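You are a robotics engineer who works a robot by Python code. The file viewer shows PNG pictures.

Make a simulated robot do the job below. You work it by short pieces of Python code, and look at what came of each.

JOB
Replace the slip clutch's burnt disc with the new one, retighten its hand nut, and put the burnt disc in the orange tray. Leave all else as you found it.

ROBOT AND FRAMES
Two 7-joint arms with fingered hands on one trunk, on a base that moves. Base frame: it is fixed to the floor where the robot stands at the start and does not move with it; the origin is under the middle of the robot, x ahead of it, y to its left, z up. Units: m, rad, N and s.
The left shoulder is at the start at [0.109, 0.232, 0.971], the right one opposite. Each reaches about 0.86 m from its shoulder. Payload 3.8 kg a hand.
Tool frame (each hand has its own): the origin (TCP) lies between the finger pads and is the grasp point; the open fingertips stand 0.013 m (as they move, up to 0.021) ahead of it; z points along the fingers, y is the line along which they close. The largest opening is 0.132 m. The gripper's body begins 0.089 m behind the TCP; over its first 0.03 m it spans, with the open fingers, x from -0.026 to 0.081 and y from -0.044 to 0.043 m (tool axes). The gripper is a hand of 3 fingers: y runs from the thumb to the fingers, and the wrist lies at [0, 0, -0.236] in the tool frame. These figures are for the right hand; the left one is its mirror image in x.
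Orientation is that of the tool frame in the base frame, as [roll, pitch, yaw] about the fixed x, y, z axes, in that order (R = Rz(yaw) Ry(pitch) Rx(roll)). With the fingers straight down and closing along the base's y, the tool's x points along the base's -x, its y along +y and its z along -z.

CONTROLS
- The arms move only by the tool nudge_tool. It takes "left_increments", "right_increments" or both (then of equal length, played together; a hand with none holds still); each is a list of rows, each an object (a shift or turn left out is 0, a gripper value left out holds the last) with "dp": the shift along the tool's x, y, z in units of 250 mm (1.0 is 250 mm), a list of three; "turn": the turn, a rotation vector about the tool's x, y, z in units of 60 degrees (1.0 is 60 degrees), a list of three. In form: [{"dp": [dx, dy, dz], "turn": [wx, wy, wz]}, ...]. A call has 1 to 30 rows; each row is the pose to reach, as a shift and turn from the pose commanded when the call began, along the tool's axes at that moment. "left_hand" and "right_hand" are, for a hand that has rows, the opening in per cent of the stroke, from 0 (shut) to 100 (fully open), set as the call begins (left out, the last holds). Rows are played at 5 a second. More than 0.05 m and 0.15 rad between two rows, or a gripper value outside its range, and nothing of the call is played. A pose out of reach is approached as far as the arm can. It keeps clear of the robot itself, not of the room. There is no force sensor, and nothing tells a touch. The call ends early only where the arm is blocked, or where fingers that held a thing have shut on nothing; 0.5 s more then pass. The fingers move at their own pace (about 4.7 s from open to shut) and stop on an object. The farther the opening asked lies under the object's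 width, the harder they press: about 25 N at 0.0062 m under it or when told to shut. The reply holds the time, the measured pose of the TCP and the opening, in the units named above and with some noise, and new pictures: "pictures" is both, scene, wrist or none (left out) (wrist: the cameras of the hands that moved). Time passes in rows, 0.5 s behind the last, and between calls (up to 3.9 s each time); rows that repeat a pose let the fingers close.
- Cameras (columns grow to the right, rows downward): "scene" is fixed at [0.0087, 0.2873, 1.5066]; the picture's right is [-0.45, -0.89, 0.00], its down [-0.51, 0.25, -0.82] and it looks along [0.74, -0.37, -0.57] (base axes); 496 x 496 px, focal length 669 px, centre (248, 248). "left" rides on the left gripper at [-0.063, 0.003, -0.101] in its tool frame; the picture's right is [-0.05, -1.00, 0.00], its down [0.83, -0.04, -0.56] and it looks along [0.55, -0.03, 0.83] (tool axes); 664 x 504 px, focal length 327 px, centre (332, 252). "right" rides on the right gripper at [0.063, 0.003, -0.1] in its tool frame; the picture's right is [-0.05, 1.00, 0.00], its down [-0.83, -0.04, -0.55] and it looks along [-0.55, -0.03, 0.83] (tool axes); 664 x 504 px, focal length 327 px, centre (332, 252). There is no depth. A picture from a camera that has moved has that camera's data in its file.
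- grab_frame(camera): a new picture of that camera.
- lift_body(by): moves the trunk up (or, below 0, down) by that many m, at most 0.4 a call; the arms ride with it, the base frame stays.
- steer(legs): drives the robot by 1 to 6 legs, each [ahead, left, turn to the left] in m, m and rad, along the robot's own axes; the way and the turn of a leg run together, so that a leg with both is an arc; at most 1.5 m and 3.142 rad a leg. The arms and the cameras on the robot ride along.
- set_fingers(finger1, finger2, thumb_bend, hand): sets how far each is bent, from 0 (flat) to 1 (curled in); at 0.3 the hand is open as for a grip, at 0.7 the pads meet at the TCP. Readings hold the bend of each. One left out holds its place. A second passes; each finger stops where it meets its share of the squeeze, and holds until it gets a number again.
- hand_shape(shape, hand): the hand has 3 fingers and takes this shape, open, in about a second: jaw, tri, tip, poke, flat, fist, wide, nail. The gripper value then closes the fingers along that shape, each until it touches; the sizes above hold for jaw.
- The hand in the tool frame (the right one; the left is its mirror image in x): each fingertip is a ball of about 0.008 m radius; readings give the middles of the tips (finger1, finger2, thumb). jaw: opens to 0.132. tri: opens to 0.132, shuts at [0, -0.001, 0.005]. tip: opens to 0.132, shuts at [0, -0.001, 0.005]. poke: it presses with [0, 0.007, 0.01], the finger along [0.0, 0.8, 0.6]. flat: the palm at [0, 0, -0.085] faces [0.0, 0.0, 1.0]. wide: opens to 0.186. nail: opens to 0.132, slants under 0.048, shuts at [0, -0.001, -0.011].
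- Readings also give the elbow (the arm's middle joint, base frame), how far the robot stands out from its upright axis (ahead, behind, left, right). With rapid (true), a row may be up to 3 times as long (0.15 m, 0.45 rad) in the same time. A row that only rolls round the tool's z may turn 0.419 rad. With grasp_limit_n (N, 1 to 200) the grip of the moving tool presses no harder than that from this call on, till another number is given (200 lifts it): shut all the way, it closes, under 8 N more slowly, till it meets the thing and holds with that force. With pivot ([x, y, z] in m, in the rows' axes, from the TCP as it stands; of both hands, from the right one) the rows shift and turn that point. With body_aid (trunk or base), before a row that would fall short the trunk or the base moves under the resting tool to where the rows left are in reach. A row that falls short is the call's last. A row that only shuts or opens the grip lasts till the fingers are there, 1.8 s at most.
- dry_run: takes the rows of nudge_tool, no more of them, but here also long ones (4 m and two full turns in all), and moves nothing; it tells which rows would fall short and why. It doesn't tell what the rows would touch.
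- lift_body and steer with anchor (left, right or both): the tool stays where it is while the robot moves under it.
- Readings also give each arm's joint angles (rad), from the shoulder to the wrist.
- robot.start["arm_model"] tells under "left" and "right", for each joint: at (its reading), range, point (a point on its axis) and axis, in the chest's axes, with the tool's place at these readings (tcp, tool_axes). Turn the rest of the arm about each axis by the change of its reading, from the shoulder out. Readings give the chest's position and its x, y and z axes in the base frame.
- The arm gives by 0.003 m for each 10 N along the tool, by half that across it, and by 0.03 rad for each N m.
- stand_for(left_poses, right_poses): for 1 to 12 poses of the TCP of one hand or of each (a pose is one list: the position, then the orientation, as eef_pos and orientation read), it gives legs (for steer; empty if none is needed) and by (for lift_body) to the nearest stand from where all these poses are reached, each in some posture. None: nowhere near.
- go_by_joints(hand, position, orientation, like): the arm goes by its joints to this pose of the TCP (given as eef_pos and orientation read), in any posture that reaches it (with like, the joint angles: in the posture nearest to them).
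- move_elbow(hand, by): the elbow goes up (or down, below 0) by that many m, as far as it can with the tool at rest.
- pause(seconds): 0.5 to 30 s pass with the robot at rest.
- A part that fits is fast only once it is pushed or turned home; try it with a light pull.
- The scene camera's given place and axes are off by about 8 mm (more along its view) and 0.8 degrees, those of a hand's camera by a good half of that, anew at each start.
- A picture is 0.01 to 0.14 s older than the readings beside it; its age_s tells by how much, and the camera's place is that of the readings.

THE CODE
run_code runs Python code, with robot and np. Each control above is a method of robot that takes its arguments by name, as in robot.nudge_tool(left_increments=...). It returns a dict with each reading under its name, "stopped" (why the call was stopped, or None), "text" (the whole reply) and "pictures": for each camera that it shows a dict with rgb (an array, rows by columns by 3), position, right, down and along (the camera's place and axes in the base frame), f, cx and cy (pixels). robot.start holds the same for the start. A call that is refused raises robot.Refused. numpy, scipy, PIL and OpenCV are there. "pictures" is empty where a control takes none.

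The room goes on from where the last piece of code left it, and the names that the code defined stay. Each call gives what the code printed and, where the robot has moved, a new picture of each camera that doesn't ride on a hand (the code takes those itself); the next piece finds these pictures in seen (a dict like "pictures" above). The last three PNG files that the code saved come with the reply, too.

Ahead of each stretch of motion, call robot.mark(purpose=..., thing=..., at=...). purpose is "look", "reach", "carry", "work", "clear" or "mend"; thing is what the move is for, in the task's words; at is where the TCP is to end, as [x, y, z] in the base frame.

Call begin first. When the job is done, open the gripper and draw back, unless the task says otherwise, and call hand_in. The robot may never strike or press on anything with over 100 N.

Request:
begin()

```text
The code runs in /workdir/runs/start0.
clock: 0.0
left_eef_pos: [0.5048, 0.2572, 1.0159]
left_orientation: [-3.14, 0.0, 3.141]
left_width: 0.132
left_shape: jaw
left_bend: [0.3, 0.3, 0.3]
left_fingertips: [[-0.0118, 0.0746, 0.0048], [0.0114, 0.073, 0.0051], [0.0005, -0.076, 0.0037]]
left_joint angles: [2.63, 1.36, -1.358, 1.538, -1.121, 2.011, -0.714]
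left_elbow: [0.3107, 0.441, 1.1142]
right_eef_pos: [0.4101, -0.1589, 1.0285]
right_orientation: [-3.14, 0.0, 3.142]
right_width: 0.132
right_shape: jaw
right_bend: [0.3, 0.3, 0.3]
right_fingertips: [[0.0123, 0.0738, 0.0051], [-0.0121, 0.0738, 0.0046], [0.0001, -0.0751, 0.0044]]
right_joint angles: [2.608, 1.239, -1.105, 1.822, 2.213, -2.011, -0.206]
right_elbow: [0.3335, -0.4091, 1.1192]
trunk travel left (down, up): [-0.253, 0.228]
robot x, y, heading: [0.0, 0.0009, -0.005]
stands out: [0.592, 0.297, 0.506, 0.48]
chest position: [0.0637, -0.0006, 0.9579]
chest axes: [[0.8177, 0.0, -0.5757], [0.0, 1.0, 0.0], [0.5757, 0.0, 0.8177]]
at 0 s; pictures: scene
```

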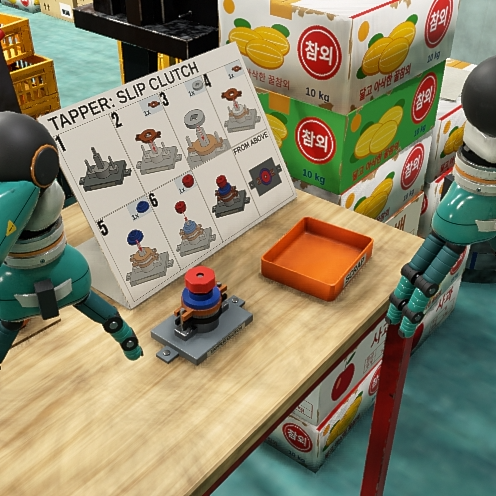

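```python
from PIL import Image
import cv2, os
print(os.getcwd())
print(robot.start.keys())
def save(p,name,scale=1,box=None):
    im=Image.fromarray(np.asarray(p['rgb']).astype(np.uint8))
    if box: im=im.crop(box)
    if scale!=1: im=im.resize((int(im.width*scale),int(im.height*scale)),Image.LANCZOS)
    im.save(name)
P={}
for c in ['scene','left','right']:
    r=robot.grab_frame(camera=c)
    P[c]=r['pictures'][c]
    print({k:v for k,v in P[c].items() if k!='rgb'})
save(P['scene'],'s.png',2.5)
save(P['left'],'l.png',2)
save(P['right'],'r.png',2)
print(robot.start['arm_model'])
```

```text
/workdir/runs/start0
dict_keys(['stopped', 'text', 'clock', 'left_eef_pos', 'left_orientation', 'left_width', 'left_shape', 'left_bend', 'left_fingertips', 'left_joint angles', 'left_elbow', 'right_eef_pos', 'right_orientation', 'right_width', 'right_shape', 'right_bend', 'right_fingertips', 'right_joint angles', 'right_elbow', 'trunk travel left (down, up)', 'robot x, y, heading', 'stands out', 'chest position', 'chest axes', 'pictures', 'arm_model'])
{'position': array([0.0087, 0.2873, 1.5066]), 'right': array([-0.4487, -0.8937,  0.    ]), 'down': array([-0.5068,  0.2545, -0.8236]), 'along': array([ 0.736 , -0.3696, -0.5671]), 'f': 668.8, 'cx': 248.0, 'cy': 248.0, 'age_s': 0.015}
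{'position': array([0.567 , 0.2605, 1.117 ]), 'right': array([ 5.300e-02, -9.986e-01,  9.000e-04]), 'down': array([-0.8306, -0.0435,  0.5552]), 'along': array([-0.5544, -0.0301, -0.8318]), 'f': 327.2, 'cx': 332.0, 'cy': 252.0, 'age_s': 0.025}
{'position': array([ 0.3469, -0.1552,  1.1288]), 'right': array([ 5.230e-02,  9.986e-01, -9.000e-04]), 'down': array([ 0.8301, -0.043 ,  0.5558]), 'along': array([ 0.5551, -0.0298, -0.8313]), 'f': 327.2, 'cx': 332.0, 'cy': 252.0, 'age_s': 0.017}
{'left': {'at': [2.63073, 1.35944, -1.35734, 1.53781, -1.12102, 2.00992, -0.71349], 'range': [[-1.15192, 2.96706], [-0.40143, 2.56563], [-2.56563, 2.56563], [0.03491, 2.51327], [-2.86234, 2.86234], [-2.00713, 2.00713], [-3.00197, 3.00197]], 'point': [[0.02, 0.1739, 0.0], [0.03, 0.2316, 0.0365], [0.0531, 0.3, 0.1009], [0.114, 0.4386, 0.2708], [0.1436, 0.3951, 0.3555], [0.1921, 0.2568, 0.495], [0.2238, 0.2567, 0.45]], 'axis': [[0.0, -0.9553, -0.2955], [-0.8723, -0.1445, 0.4671], [-0.2393, -0.7069, -0.6656], [0.9429, -0.0055, -0.3332], [-0.2396, 0.6836, -0.6894], [0.6184, 0.6549, 0.4344], [-0.5755, 0.001, 0.8178]], 'slides': [False, False, False, False, False, False, False], 'tcp': [0.3282, 0.2565, 0.3017], 'tool_axes': [[-0.8178, -0.0005, -0.5755], [0.0001, 1.0, -0.0011], [0.5755, -0.001, -0.8178]]}, 'right': {'at': [2.60665, 1.23849, -1.10479, 1.82195, 2.21255, -2.0101, -0.20543], 'range': [[-1.15192, 2.96706], [-0.40143, 2.56563], [-2.56563, 2.56563], [0.03491, 2.51327], [-2.86234, 2.86234], [-2.00713, 2.00713], [-3.00197, 3.00197]], 'point': [[0.02, -0.1739, 0.0], [0.0304, -0.2317, 0.0363], [0.0595, -0.2917, 0.1063], [0.127, -0.4094, 0.2891], [0.1265, -0.3373, 0.3579], [0.1076, -0.158, 0.4499], [0.1393, -0.158, 0.405]], 'axis': [[0.0, -0.9553, 0.2955], [0.8603, -0.1506, -0.487], [0.3012, -0.6204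, 0.7241], [-0.9534, -0.2113, 0.2156], [-0.0935, 0.8858, 0.4546], [0.8006, -0.2046, 0.5632], [0.5755, 0.0004, -0.8178]], 'slides': [False, False, False, False, False, False, False], 'tcp': [0.2436, -0.1579, 0.2567], 'tool_axes': [[-0.8178, 0.0005, -0.5755], [0.0002, 1.0, 0.0007], [0.5755, 0.0004, -0.8178]]}}
at 0 s; pictures: s.png, l.png, r.png
```

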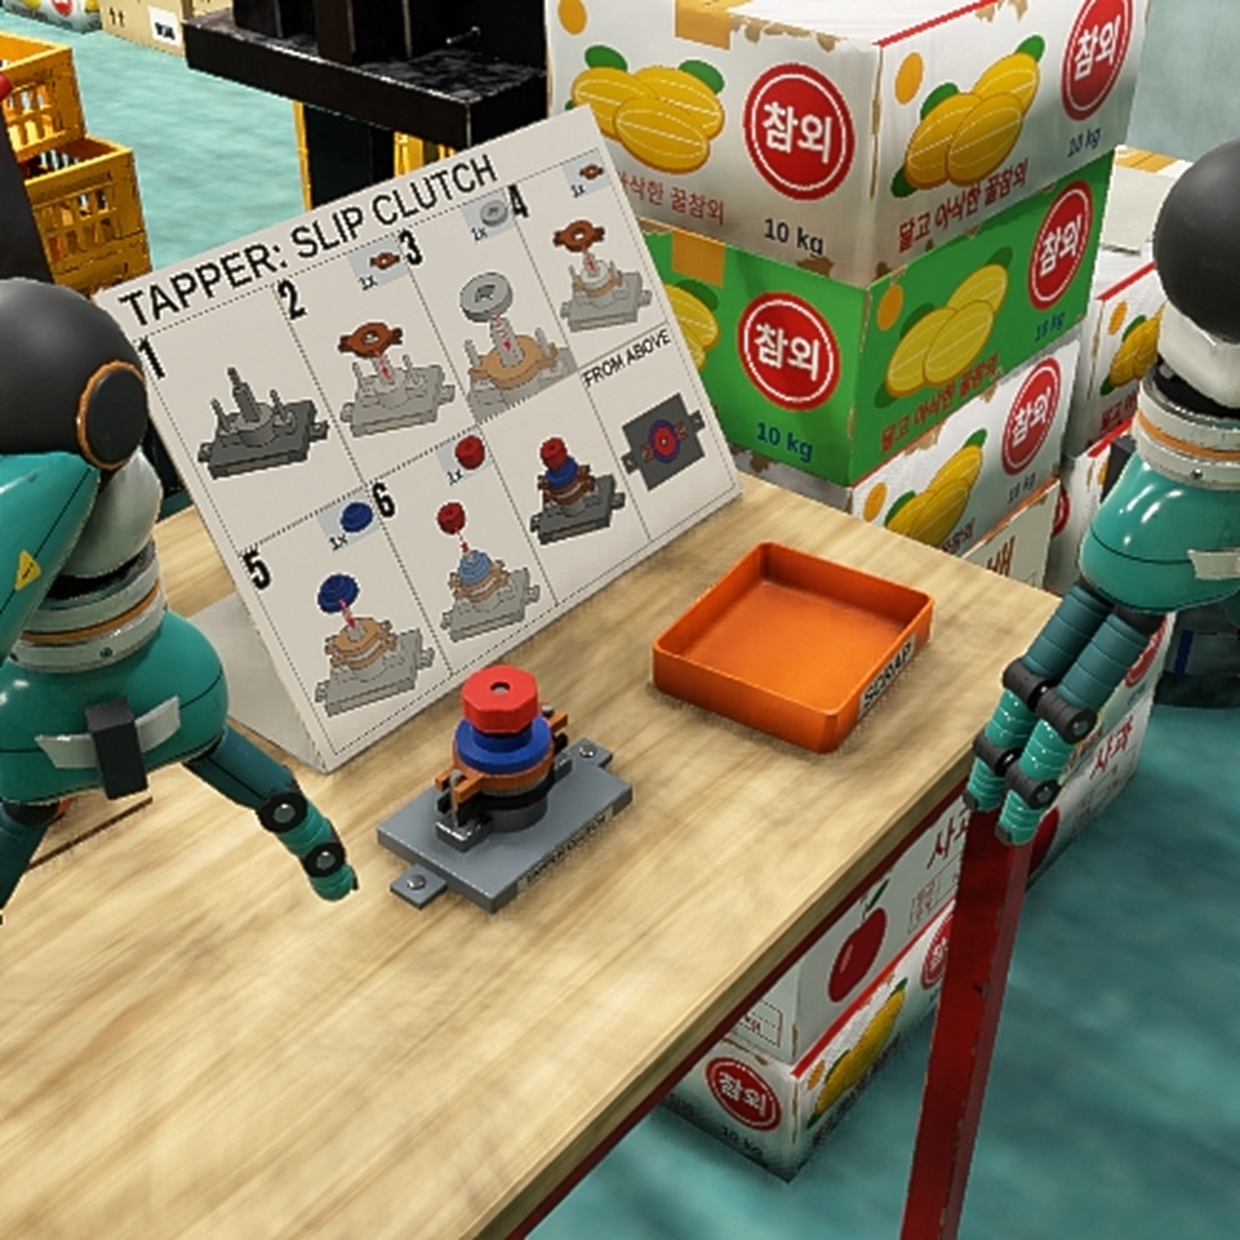

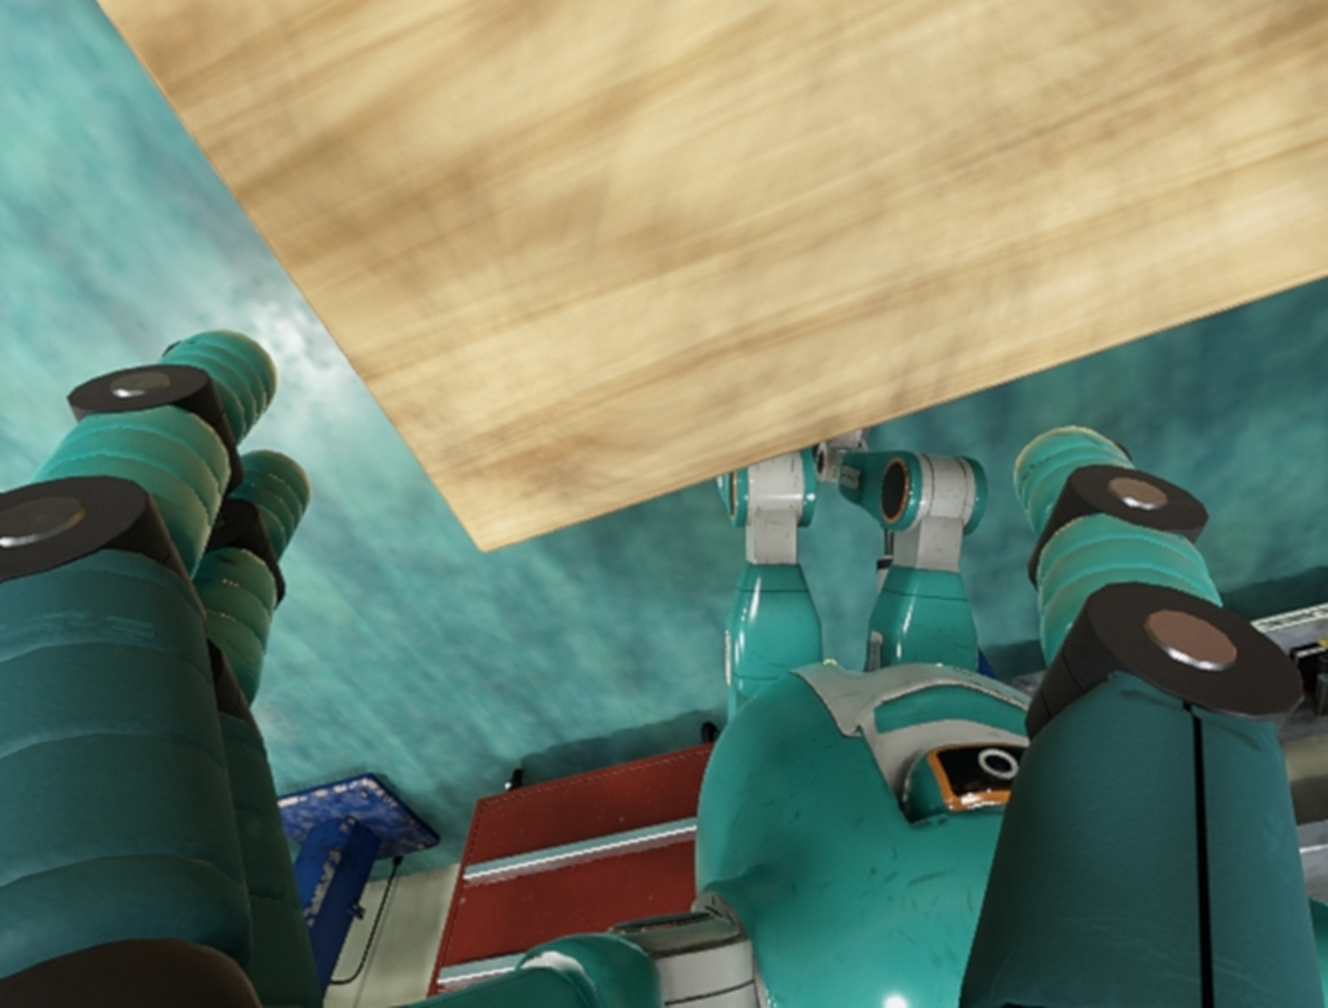

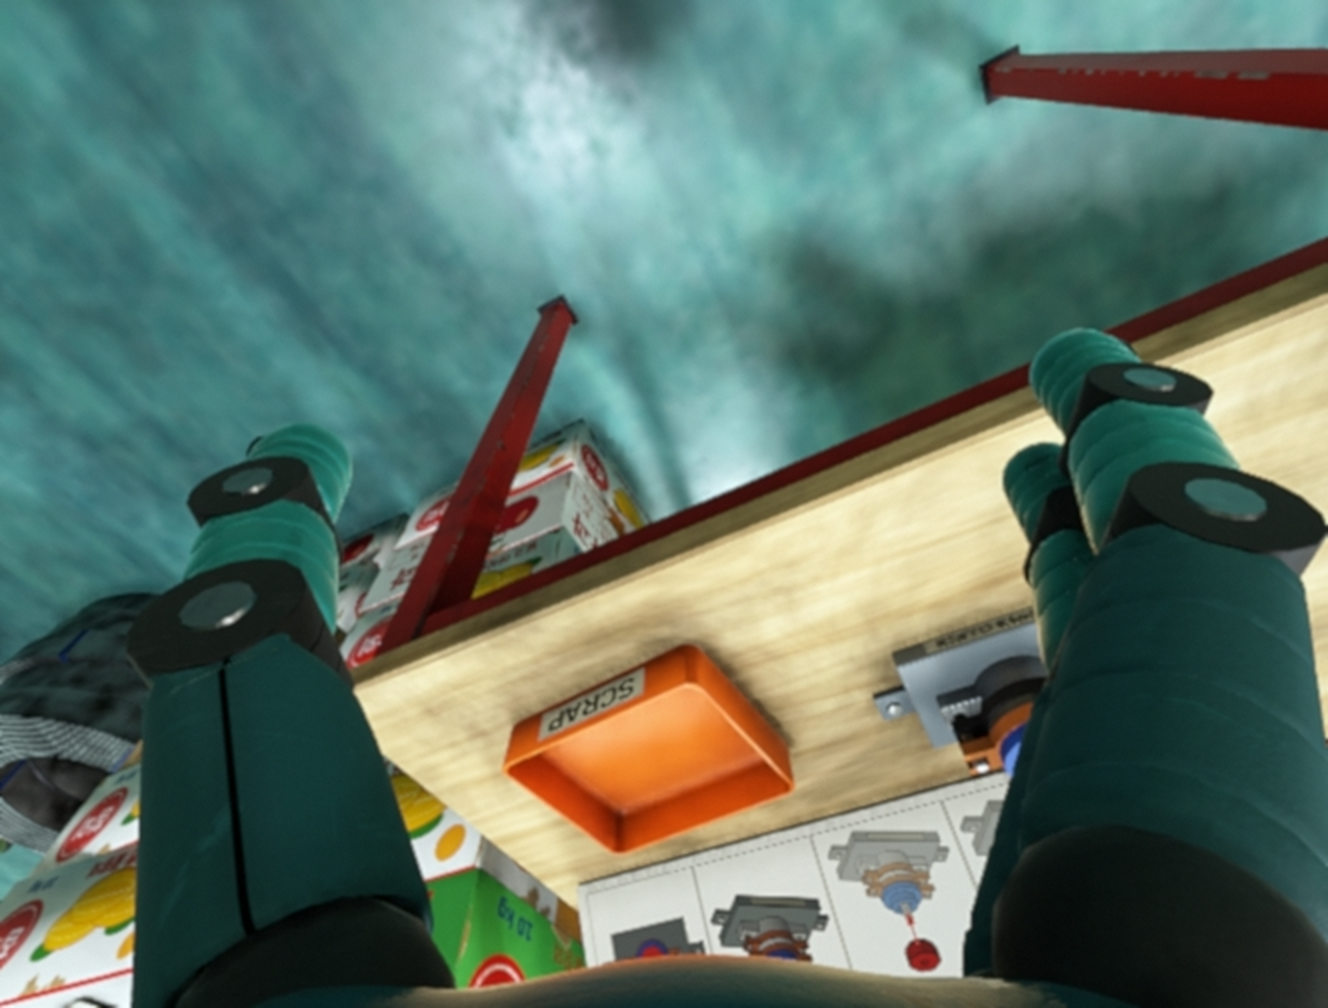

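```python
def grab(c,n=6):
    ims=[]
    for i in range(n):
        p=robot.grab_frame(camera=c)['pictures'][c]
        ims.append(np.asarray(p['rgb']).astype(float))
    p=dict(p); p['rgb']=np.clip(np.mean(ims,0)+.5,0,255).astype(np.uint8)
    return p
S0=grab('scene',12)
R0=grab('right',8); L0=grab('left',4)
save(S0,'a.png',5,(30,35,305,315))
save(S0,'b.png',10,(140,255,265,375))
save(S0,'c.png',10,(0,270,120,390))
```

```text
at 0 s; pictures: a.png, b.png, c.png
```

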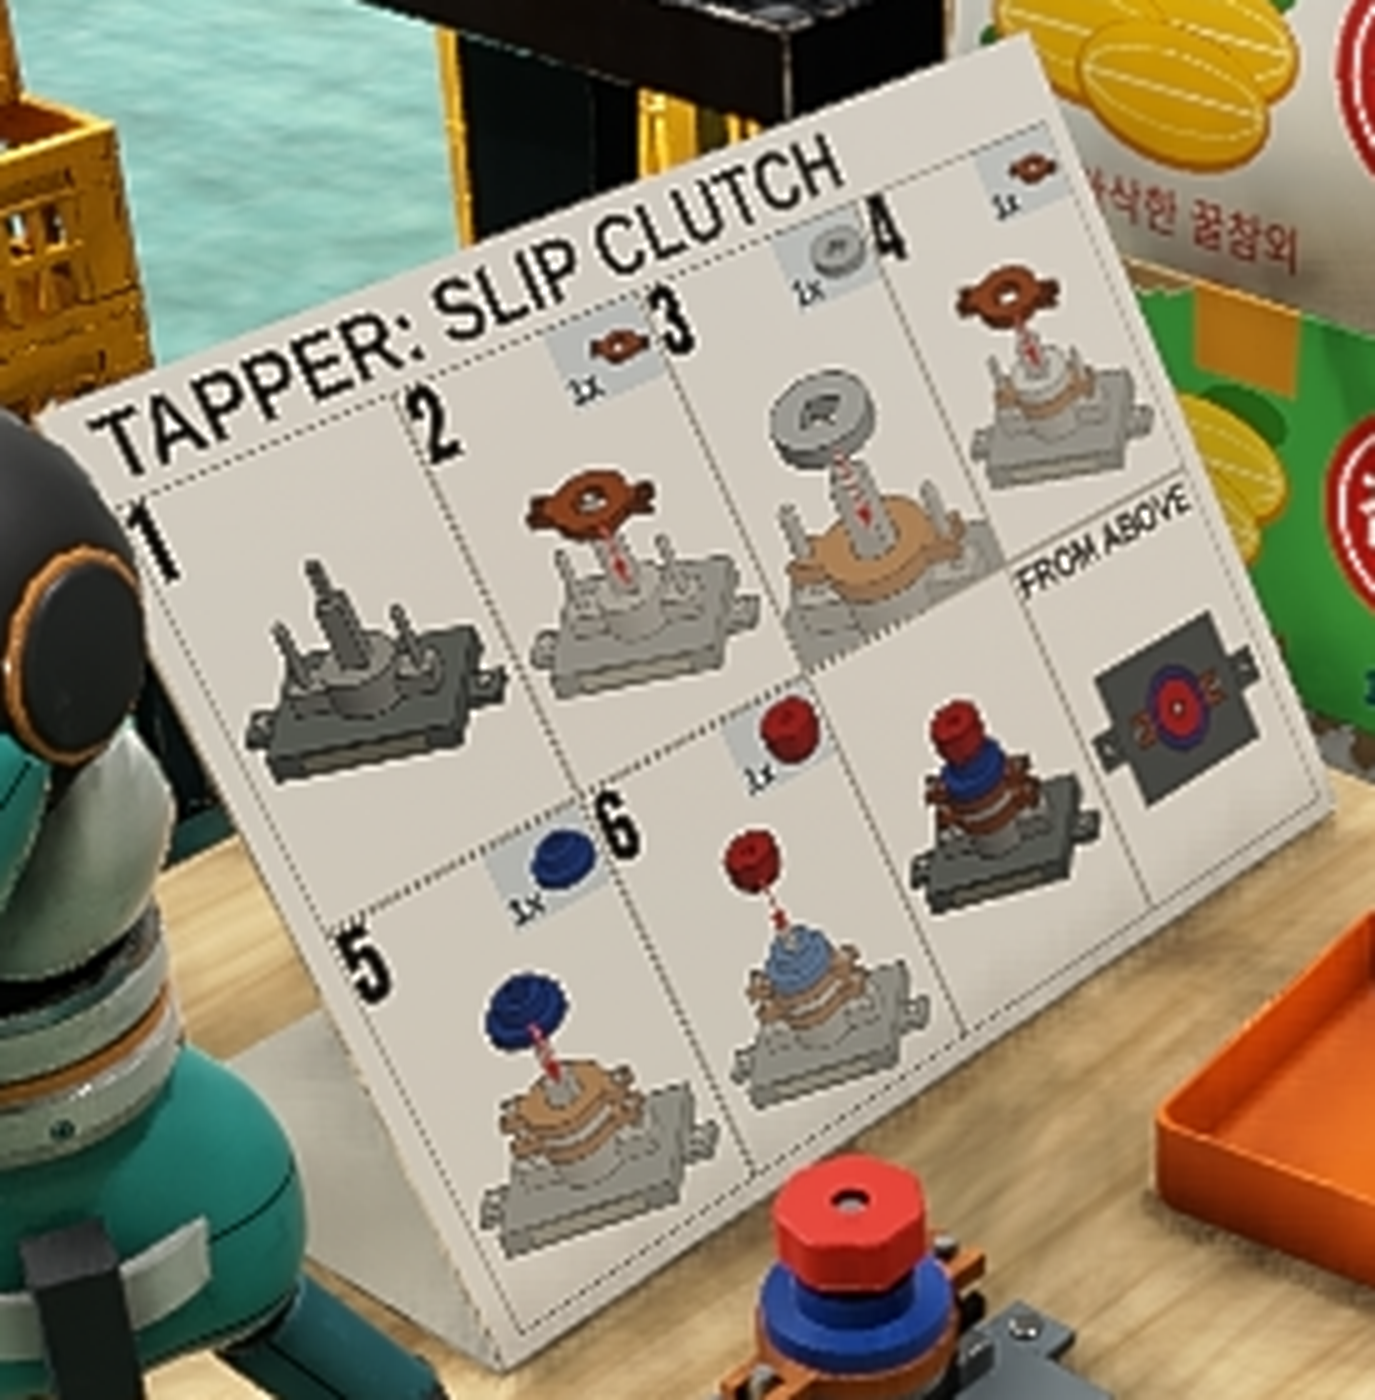

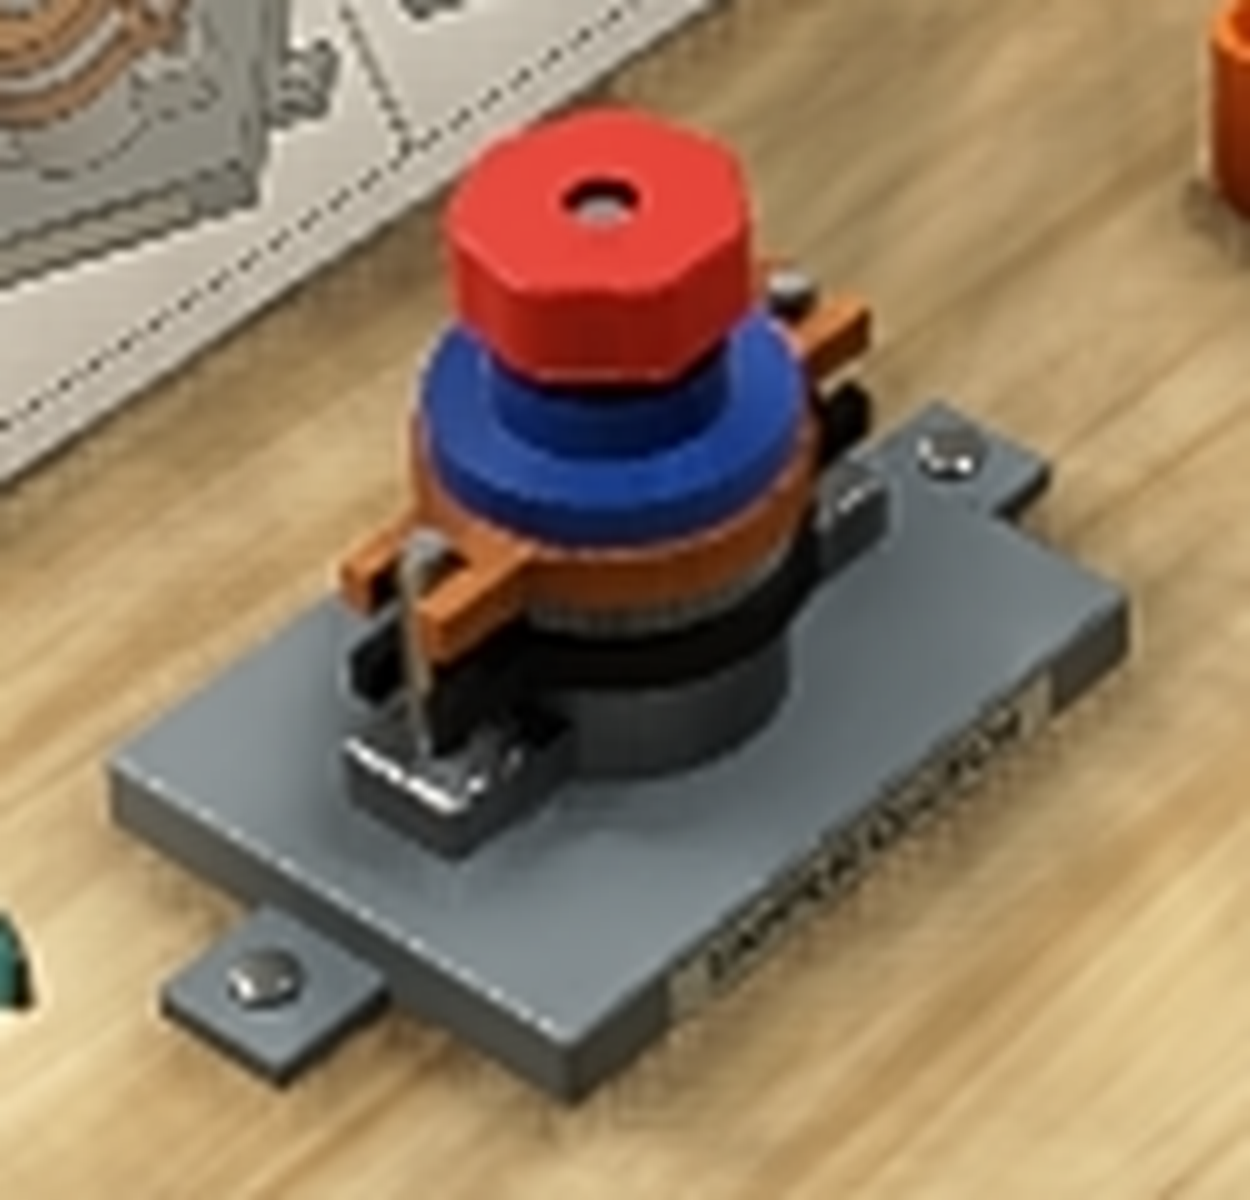

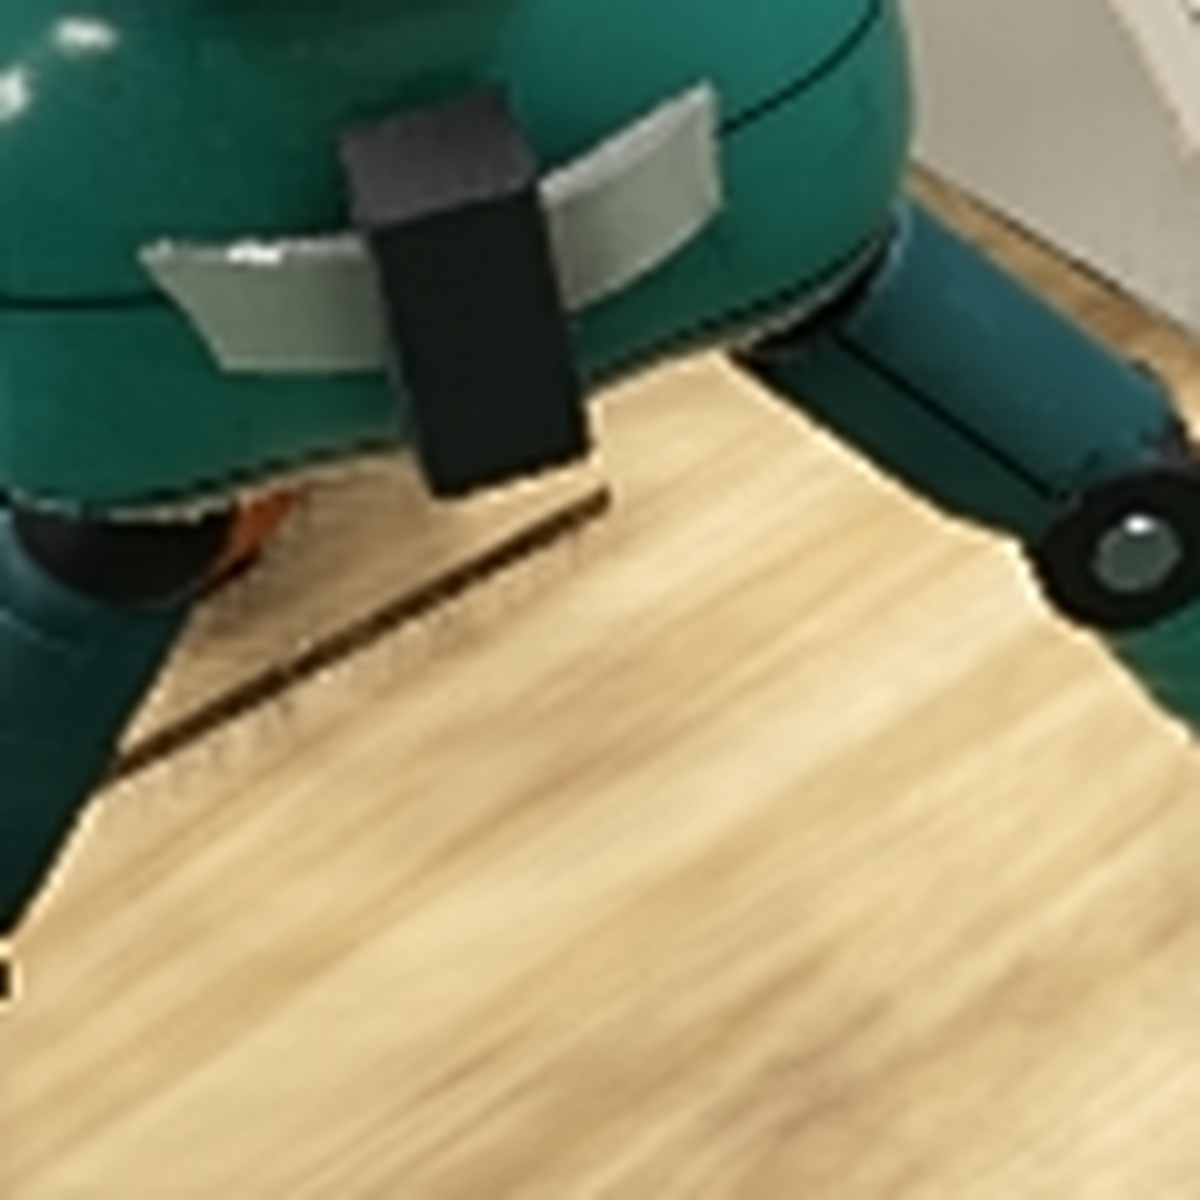

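```python
from scipy.spatial.transform import Rotation as Rot
from PIL import ImageDraw
def ray(p,u,v):
    d=np.array(p['along'])+np.array(p['right'])*(u-p['cx'])/p['f']+np.array(p['down'])*(v-p['cy'])/p['f']
    return np.array(p['position']),d/np.linalg.norm(d)
def onz(p,u,v,z):
    o,d=ray(p,u,v); return o+d*(z-o[2])/d[2]
def proj(p,X):
    d=np.atleast_2d(X)-np.array(p['position'])
    z=d@np.array(p['along'])
    return np.squeeze(np.stack([p['cx']+p['f']*(d@np.array(p['right']))/z,p['cy']+p['f']*(d@np.array(p['down']))/z],-1))
def tri(*obs):
    A=np.zeros((3,3));b=np.zeros(3);rs=[]
    for p,u,v in obs:
        o,d=ray(p,u,v);M=np.eye(3)-np.outer(d,d);A+=M;b+=M@o;rs.append((o,M))
    X=np.linalg.solve(A,b)
    return X,[round(float(np.linalg.norm(M@(X-o))),4) for o,M in rs]
def zoom(p,name,box,scale,step=10,curves=None,grid=True):
    im=Image.fromarray(np.asarray(p['rgb']).astype(np.uint8)).crop(box)
    im=im.resize((int(im.width*scale),int(im.height*scale)),Image.BICUBIC)
    d=ImageDraw.Draw(im)
    if grid:
        for u in range((box[0]//step+1)*step,box[2],step):
            x=(u-box[0])*scale; d.line([(x,0),(x,8)],fill=(255,255,0)); d.text((x+2,8),str(u),fill=(255,0,255))
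            for v in range((box[1]//step+1)*step,box[3],step):
                y=(v-box[1])*scale; d.line([(x-2,y),(x+2,y)],fill=(0,255,255)); d.line([(x,y-2),(x,y+2)],fill=(0,255,255))
        for v in range((box[1]//step+1)*step,box[3],step):
            y=(v-box[1])*scale; d.line([(0,y),(8,y)],fill=(255,255,0)); d.text((10,y-5),str(v),fill=(255,0,255))
    for c in curves or []:
        uv=np.atleast_2d(proj(p,c)); pts=[((a-box[0])*scale,(b-box[1])*scale) for a,b in uv]
        if len(pts)==1: x,y=pts[0]; d.ellipse([x-3,y-3,x+3,y+3],outline=(0,255,0))
        else: d.line(pts,fill=(0,255,0),width=1)
    im.save(name)
zoom(R0,'a.png',(160,280,540,490),3.6,20)
zoom(S0,'b.png',(140,190,440,380),4.6,20)
zoom(S0,'c.png',(175,75,240,170),12,20,grid=False)
```

```text
at 0 s; pictures: a.png, b.png, c.png
```

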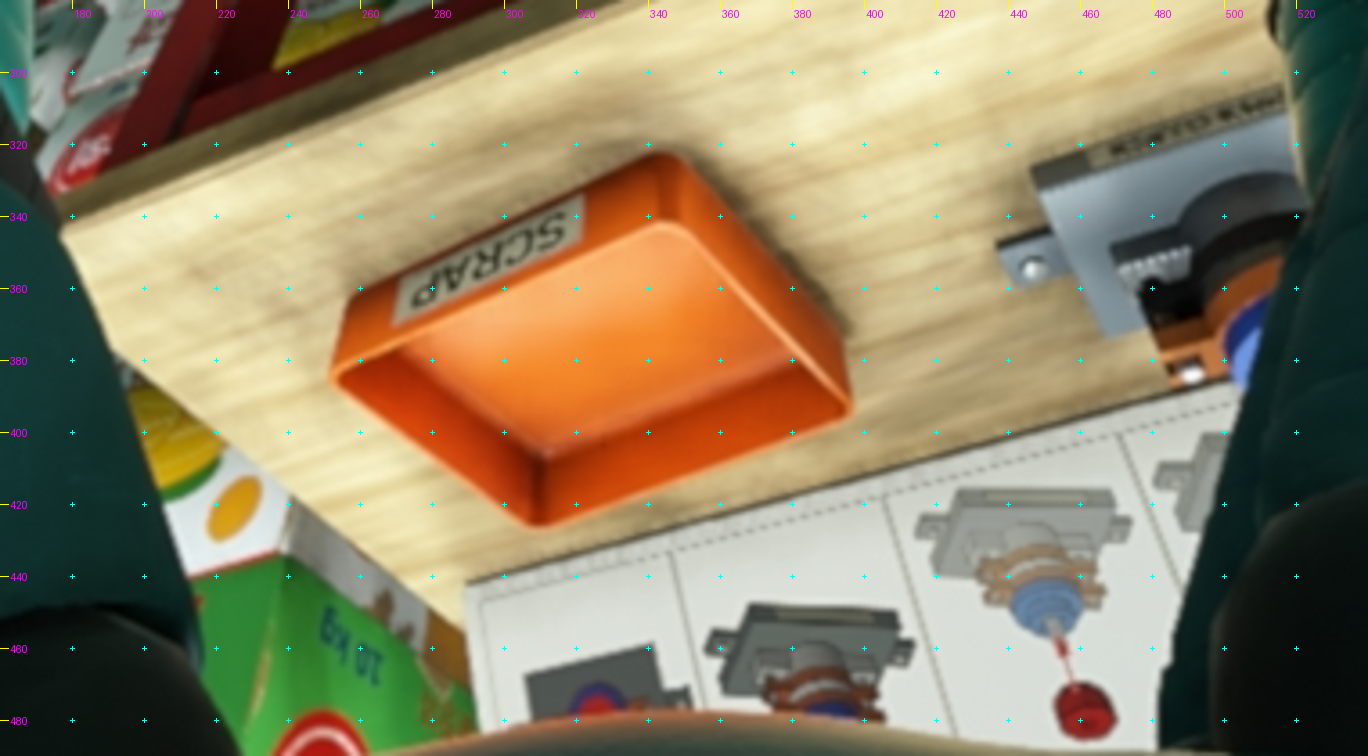

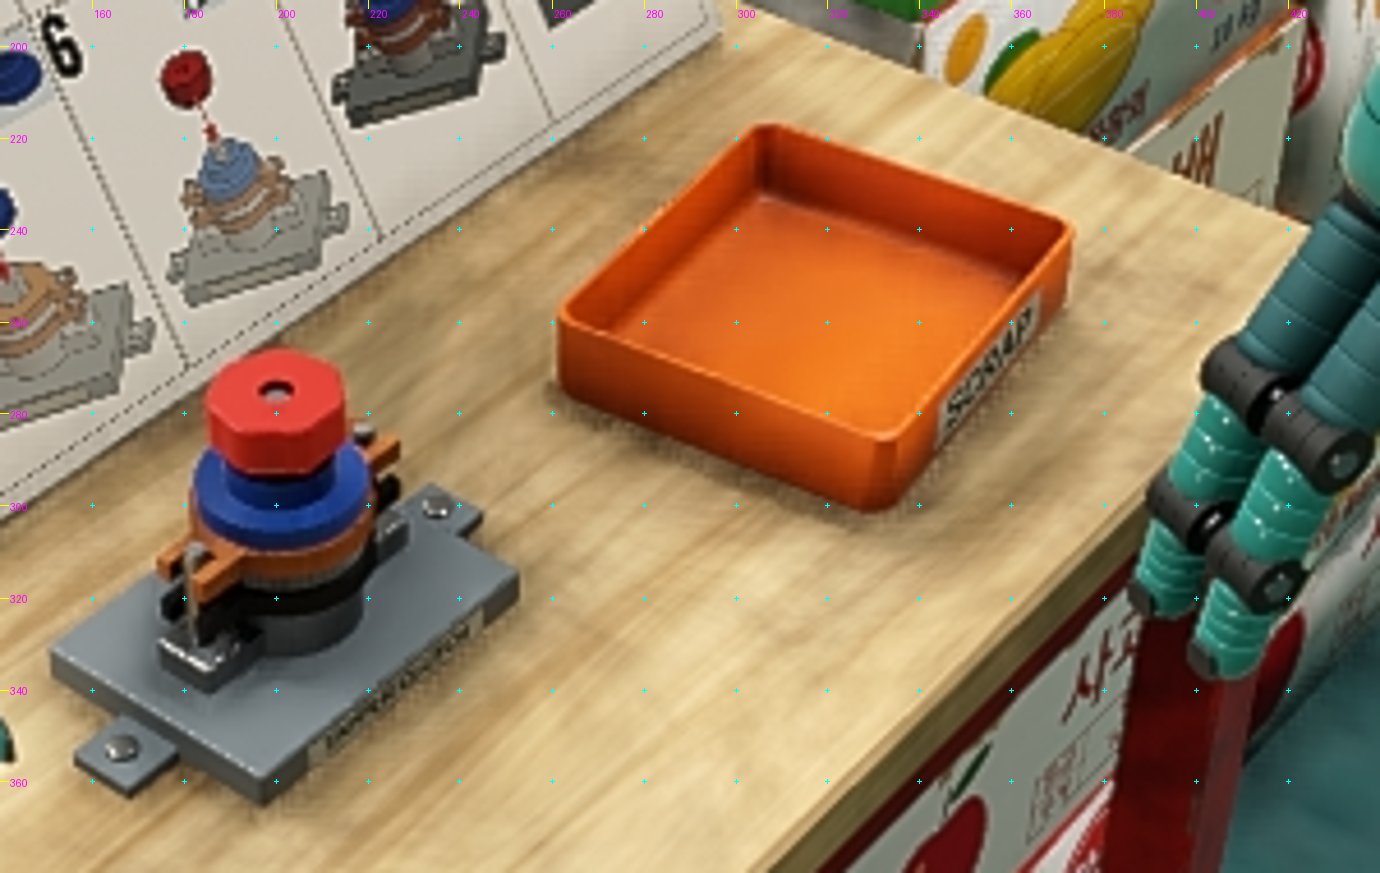

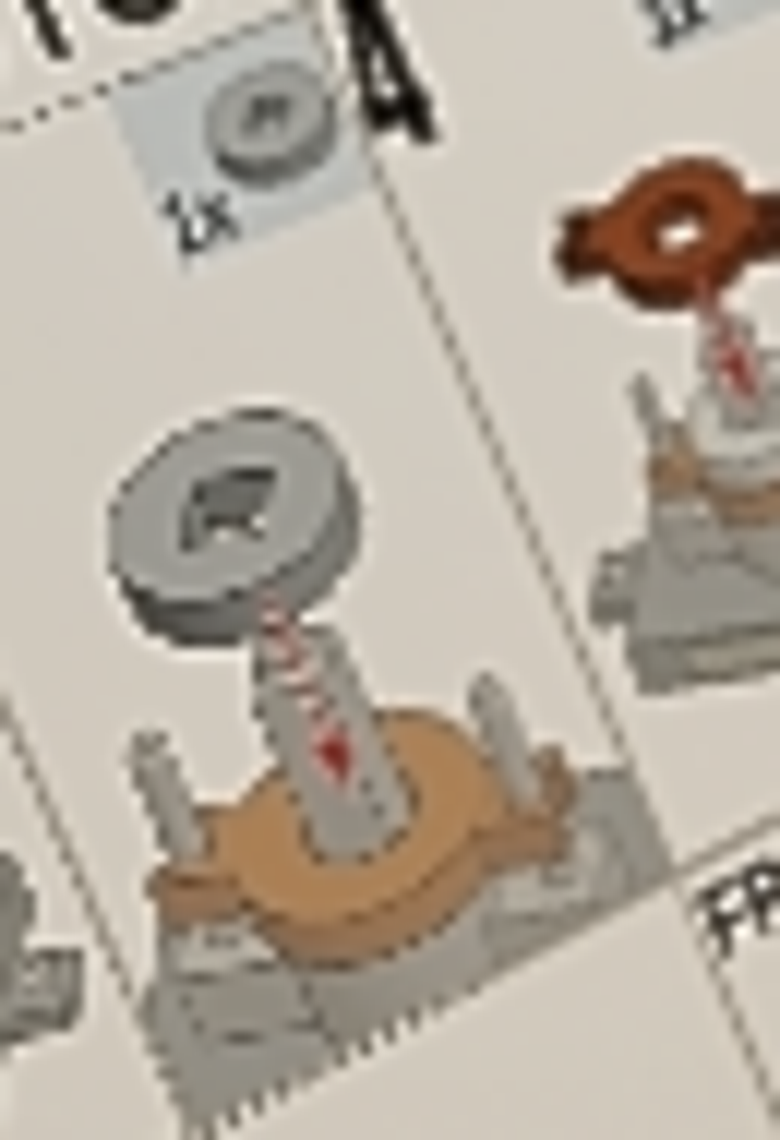

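```python
np.set_printoptions(precision=4,suppress=True,linewidth=150)
def sa(x,y): return (R0,160+x/3.6,280+y/3.6)
def sb(x,y): return (S0,140+x/4.6,190+y/4.6)
for n,a,b in [('bolt',(1033,268),(436,505)),('pin',(1192,374),(364,432)),('plate corner top',(1038,188),(519,574)),('plate corner bot',(1031,168),(519,598)),('tray near',(672,226),(886,437)),('tray r',(334,378),(1072,228)),('tray far',(540,526),(765,125)),('tray l',(851,409),(559,314)),('board',(466,584),(721,33))]:
    print(n,*tri(sa(*a),sb(*b)))
```

```text
bolt [ 0.6865 -0.0349  0.8802] [0.0153, 0.0153]
pin [ 0.6747 -0.0046  0.9285] [0.0147, 0.0147]
plate corner top [ 0.6395 -0.0413  0.8863] [0.0144, 0.0144]
plate corner bot [ 0.6389 -0.0411  0.878 ] [0.0139, 0.0139]
tray near [ 0.6164 -0.1554  0.9156] [0.0141, 0.0141]
tray r [ 0.6824 -0.2672  0.9169] [0.0162, 0.0162]
tray far [ 0.7973 -0.2145  0.9059] [0.0185, 0.0185]
tray l [ 0.7291 -0.0988  0.9044] [0.0171, 0.0171]
board [ 0.9117 -0.2624  0.8708] [0.0197, 0.0197]
at 0 s; pictures: none, as the robot has not moved
```

```python
def T_of(r,h):
    return np.array(r[h+'_eef_pos']),Rot.from_euler('xyz',r[h+'_orientation']).as_matrix()
def tips(r,h):
    p,R=T_of(r,h); return p+np.array(r[h+'_fingertips'])@R.T
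def circ(c,r,n=np.array([0,0,1.]),N=60):
    n=np.array(n)/np.linalg.norm(n); a=np.cross(n,[1,0.01,0]); a/=np.linalg.norm(a); b=np.cross(n,a)
    t=np.linspace(0,2*np.pi,N); return np.array(c)+r*(np.outer(np.cos(t),a)+np.outer(np.sin(t),b))
st=robot.start
def balls(p,r,h): return [circ(t,0.008,t-p['position']) for t in tips(r,h)]
zoom(S0,'a.png',(0,250,496,400),3.2,20,curves=balls(S0,st,'left')+balls(S0,st,'right'))
zoom(R0,'b.png',(80,140,620,300),2.8,20,curves=balls(R0,st,'right'))
zoom(L0,'c.png',(60,140,600,300),2.8,20,curves=balls(L0,st,'left'))
r=robot.grab_frame(camera='right'); print(r.keys()); print(r['text'])
```

```text
dict_keys(['stopped', 'text', 'taken', 'pictures'])
taken
at 0 s; pictures: a.png, b.png, c.png
```

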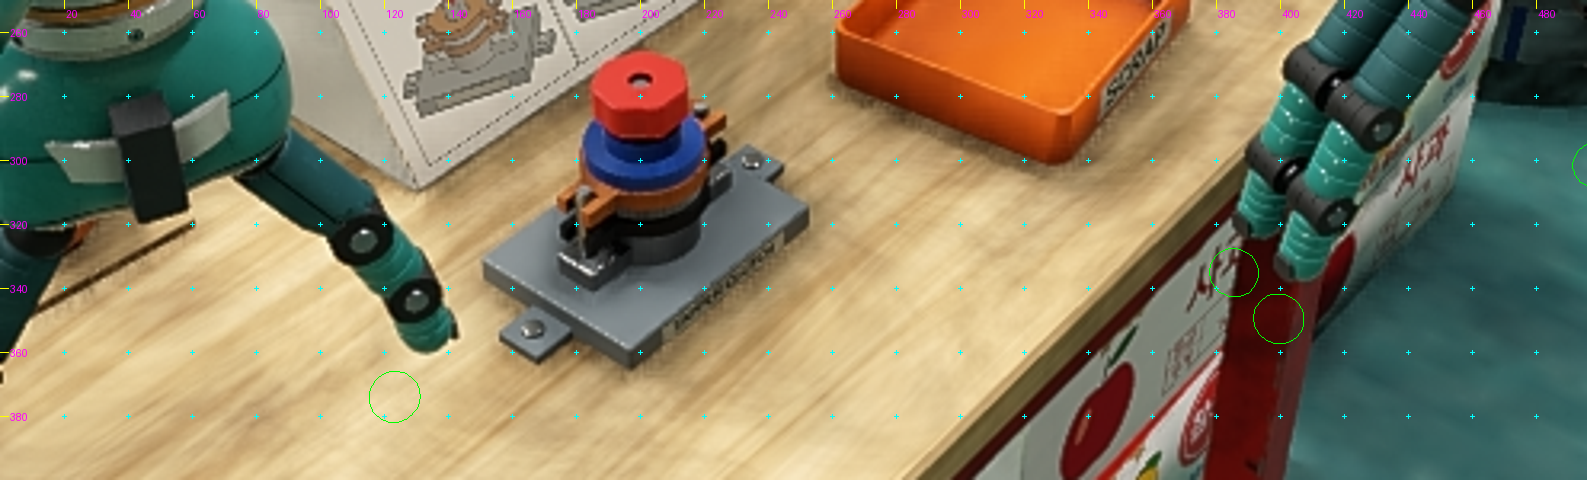

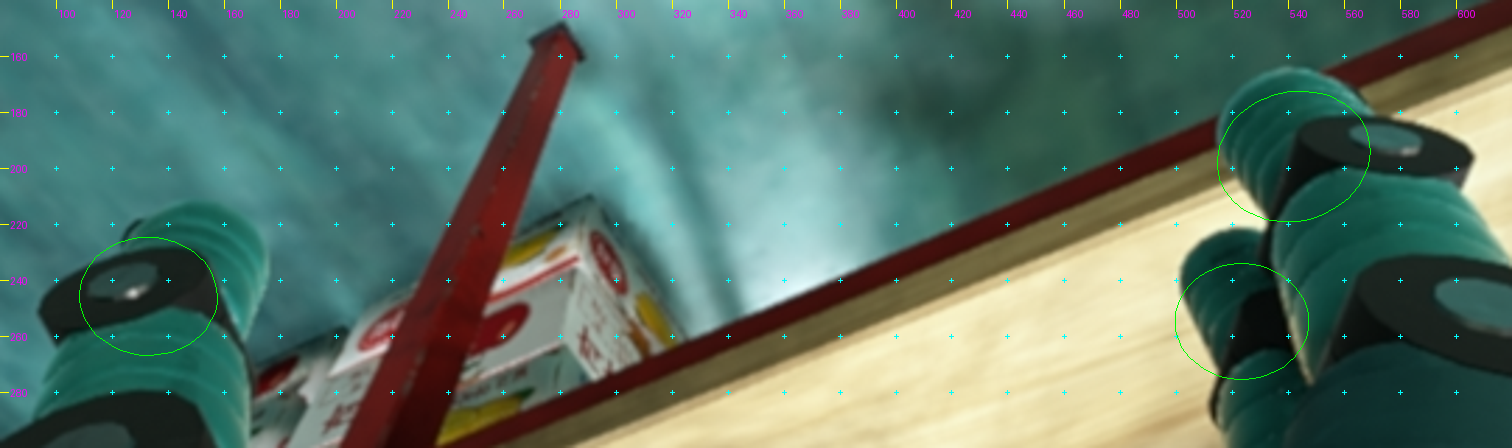

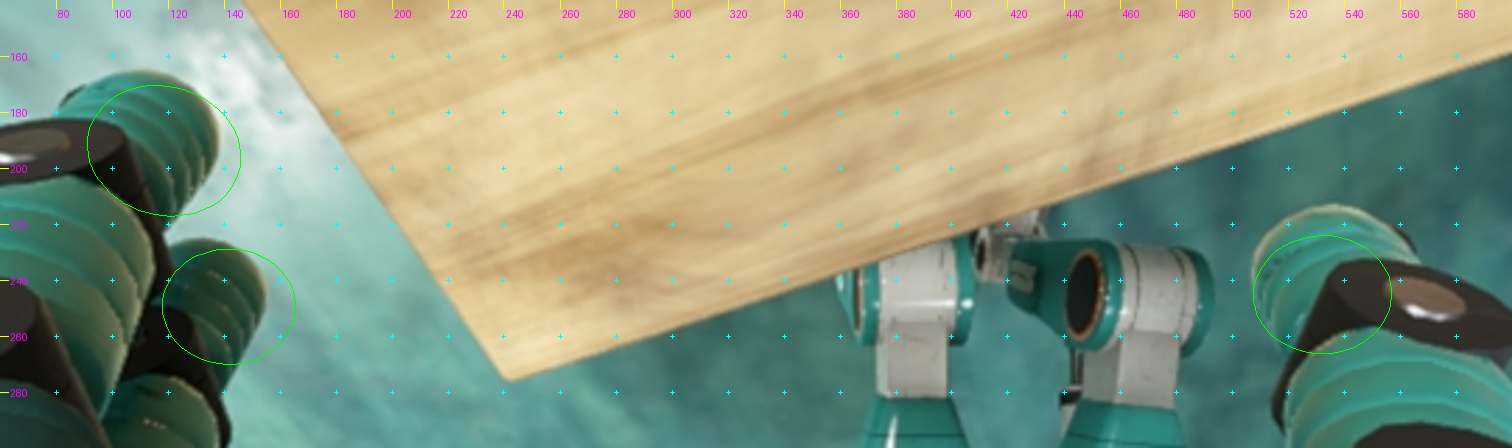

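```python
from scipy.optimize import least_squares
CAL={'scene':np.zeros(6),'right':np.zeros(6),'left':np.zeros(6)}
S0['cam']='scene';R0['cam']='right';L0['cam']='left'
def cor(p,c=None):
    c=CAL[p['cam']] if c is None else c
    M=np.stack([p['right'],p['down'],p['along']],1)
    q=dict(p); q['position']=np.array(p['position'])+M@c[:3]
    M2=M@Rot.from_rotvec(c[3:6]).as_matrix()
    q['right'],q['down'],q['along']=M2.T
    return q
pairs=[('bolt',(1033,268),(436,505)),('pin',(1192,374),(364,432)),('plate corner top',(1038,188),(519,574)),('plate corner bot',(1031,168),(519,598)),('tray near',(672,226),(886,437)),('tray r',(334,378),(1072,228)),('tray far',(540,526),(765,125)),('tray l',(851,409),(559,314)),('board',(466,584),(721,33))]
tl=tips(st,'left');tr=tips(st,'right')
fix_s=[(tl[2],(428/3.2,250+326/3.2)),(tr[1],(1262/3.2,250+213/3.2)),(tr[0],(1304/3.2,250+256/3.2))]
def res(x):
    s=cor(S0,x[:6]);r=cor(R0,x[6:12]);o=[]
    Xs=x[12:].reshape(-1,3)
    for (n,a,b),X in zip(pairs,Xs):
        o+=list(proj(r,X)-sa(*a)[1:]);o+=list(proj(s,X)-sb(*b)[1:])
    for X,uv in fix_s: o+=list((proj(s,X)-uv)/1.5)
    o+=list((Xs[4:8,2]-Xs[4:8,2].mean())/0.001)
    o+=list(x[:6]/[.008,.008,.012,.014,.014,.014]);o+=list(x[6:12]/[.004,.004,.006,.008,.008,.008])
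    return np.array(o)
x0=np.r_[np.zeros(12),np.ravel([tri(sa(*a),sb(*b))[0] for n,a,b in pairs])]
sol=least_squares(res,x0);print(sol.x[:12],sol.cost);print(sol.x[12:].reshape(-1,3));print(sol.fun)
CAL['scene']=sol.x[:6];CAL['right']=sol.x[6:12]
s=cor(S0)
zt=sol.x[12:].reshape(-1,3)[3,2]
print('bolt L',onz(s,*sb(121,748)[1:],zt+.004),'bolt R',onz(s,*sb(436,505)[1:],zt+.004))
print('board L',onz(s,130,308,zt),'new disc',onz(s,26,322,zt+.005),'pad corner',onz(s,61,320,zt))
print('table edge',onz(s,186,496,zt),onz(s,424,240,zt),onz(L0,242,276,zt),onz(L0,49,0,zt),onz(L0,664,138,zt))
for z in np.arange(.92,1.0,.01): print(z,onz(s,200,274.8,z))
```

```text
[-0.0032  0.0069 -0.0032 -0.0199 -0.0098 -0.0062 -0.0013  0.0024 -0.0035 -0.0046  0.0012  0.0034] 3.95626868381007
[[ 0.7036 -0.0255  0.8551]
 [ 0.6872  0.006   0.9096]
 [ 0.6559 -0.0321  0.8603]
 [ 0.6555 -0.0318  0.8512]
 [ 0.6416 -0.1556  0.8821]
 [ 0.7141 -0.2773  0.882 ]
 [ 0.8181 -0.2136  0.8819]
 [ 0.7464 -0.0926  0.8816]
 [ 0.9331 -0.2616  0.8468]]
[-0.0135  0.1313  0.0251  0.1551  0.056  -0.3527 -0.0459 -0.4658 -0.0125  0.2723  0.0745  0.3244 -0.0001  0.0025  0.0007  0.0029 -0.2822 -0.0139
 -0.3379  0.2764 -0.1919 -0.3739 -0.3484 -0.2564 -0.0232  0.1175  0.0027  0.1412  0.2981  0.6633  0.4879  0.4074  0.1377 -0.2522  0.0885 -0.3461
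 -0.1403  0.1468 -0.1787 -0.4227  0.3077  0.1341  0.1819  0.1264 -0.0126 -0.2957 -0.4042  0.8685 -0.267  -1.4201 -0.7001 -0.4405 -0.3211  0.6051
 -0.5824 -0.5699  0.1524  0.424 ]
bolt L [0.6439 0.1055 0.8552] bolt R [ 0.7038 -0.0256  0.8552]
board L [0.7593 0.1202 0.8512] new disc [0.7897 0.2653 0.8562] pad corner [0.7778 0.2185 0.8512]
table edge [0.4288 0.1625 0.8512] [ 0.7094 -0.3828  0.8512] [0.3554 0.3416 0.8512] [0.5753 0.4434 0.8512] [ 0.5122 -0.0063  0.8512]
0.92 [0.7049 0.0273 0.92  ]
0.93 [0.6929 0.0319 0.93  ]
0.9400000000000001 [0.6809 0.0364 0.94  ]
0.9500000000000001 [0.6689 0.041  0.95  ]
0.9600000000000001 [0.6568 0.0456 0.96  ]
0.9700000000000001 [0.6448 0.0501 0.97  ]
0.9800000000000001 [0.6328 0.0547 0.98  ]
0.9900000000000001 [0.6208 0.0592 0.99  ]
at 0 s; pictures: none, as the robot has not moved
```

```python
TH=np.radians(24.6)
nU=np.array([np.cos(TH),np.sin(TH),0]);nW=np.array([-np.sin(TH),np.cos(TH),0])
def Rdown(a):
    # fingers down, tool y at heading a (rad) in base
    y=np.array([np.cos(a),np.sin(a),0]);z=np.array([0,0,-1.]);return np.stack([np.cross(y,z),y,z],1)
def pose(p,a): return list(map(float,p))+list(map(float,Rot.from_matrix(Rdown(a)).as_euler('xyz')))
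C=np.array([0.674,0.040,0.85])
Z=np.array([0,0,1.])
for a in [TH,TH+np.pi]:
  rp=[pose(C+Z*.04,a),pose(C+Z*.16,a),pose([.73,-.185,.87],a),pose(C-nU*.07+nW*.22+Z*.02,a)]
  lp=[pose(C+Z*.04,a),pose(C+Z*.16,a),pose([.81,.28,.87],a),pose([.81,.28,.97],a)]
  print(robot.stand_for(right_poses=rp,left_poses=lp)['text'])
  print(robot.stand_for(right_poses=rp+lp)['text'])
  print(robot.stand_for(left_poses=rp+lp)['text'])
  print(robot.stand_for(right_poses=rp[:3])['text'])
```

```text
legs: [[0.3, 0.0, 0.0]]
by: 0.1
legs: [[0.15, 0.075, 0.0], [0.0, 0.0, 1.047]]
by: 0.1
legs: [[0.375, -0.225, 0.0]]
by: 0.0
legs: [[0.15, 0.075, 0.0], [0.0, 0.0, 0.262]]
by: 0.0
legs: [[0.3, 0.0, 0.0]]
by: 0.1
legs: [[0.15, 0.075, 0.0], [0.0, 0.0, 1.047]]
by: 0.1
legs: [[0.375, -0.225, 0.0]]
by: 0.0
legs: [[0.15, 0.075, 0.0], [0.0, 0.0, 0.262]]
by: 0.0
at 0 s; pictures: scene
```

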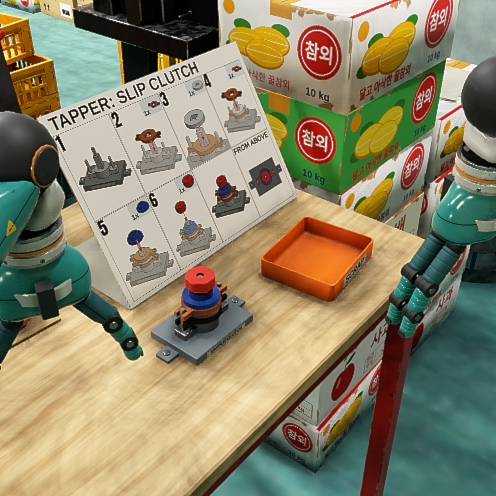

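```python
robot.mark(purpose='reach',thing='slip clutch',at=[0.41,-0.159,1.19])
last=robot.lift_body(by=0.16)
print(last['text'])
def grab(c,n=6):
    ims=[];ps=[]
    for i in range(n):
        p=robot.grab_frame(camera=c)['pictures'][c]
        ims.append(np.asarray(p['rgb']).astype(float));ps.append(p)
    p=dict(p); p['rgb']=np.clip(np.mean(ims,0)+.5,0,255).astype(np.uint8)
    for k in ['position','right','down','along']: p[k]=np.mean([q[k] for q in ps],0)
    p['sd']=np.std([q['position'] for q in ps],0)
    p['cam']=c; p['rd']={k:v for k,v in last.items() if k!='pictures'}
    return p
S1=grab('scene',10);R1=grab('right');L1=grab('left')
print(S1['position'],S1['along'],R1['sd'])
save(S1,'a.png',2.5);save(R1,'b.png',2)
```

```text
clock: 2.5
left_eef_pos: [0.5062, 0.2563, 1.1744]
left_orientation: [-3.14, -0.002, 3.141]
left_width: 0.132
left_shape: jaw
left_bend: [0.3, 0.3, 0.3]
left_fingertips: [[-0.0118, 0.0746, 0.0048], [0.0114, 0.073, 0.0051], [0.0005, -0.076, 0.0037]]
left_joint angles: [2.309, 1.234, -1.276, 1.382, -1.185, 2.009, -0.808]
left_elbow: [0.2967, 0.4193, 1.273]
right_eef_pos: [0.4109, -0.1574, 1.1861]
right_orientation: [-3.142, -0.001, 3.142]
right_width: 0.132
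right_shape: jaw
right_bend: [0.3, 0.3, 0.3]
right_fingertips: [[0.0123, 0.0738, 0.0051], [-0.0121, 0.0738, 0.0046], [0.0001, -0.0751, 0.0044]]
right_joint angles: [2.321, 1.159, -1.084, 1.71, 2.14, -2.005, -0.312]
right_elbow: [0.3076, -0.3982, 1.2855]
trunk travel left (down, up): [-0.413, 0.068]
robot x, y, heading: [0.0001, 0.0009, -0.005]
stands out: [0.594, 0.28, 0.487, 0.471]
chest position: [0.0284, 0.0002, 1.1151]
chest axes: [[0.9271, 0.0, -0.3748], [0.0, 1.0, 0.0], [0.3748, 0.0, 0.9271]]
[0.0087 0.2873 1.5066] [ 0.736  -0.3696 -0.5671] [0. 0. 0.]
at 3 s; pictures: scene, a.png, b.png
```

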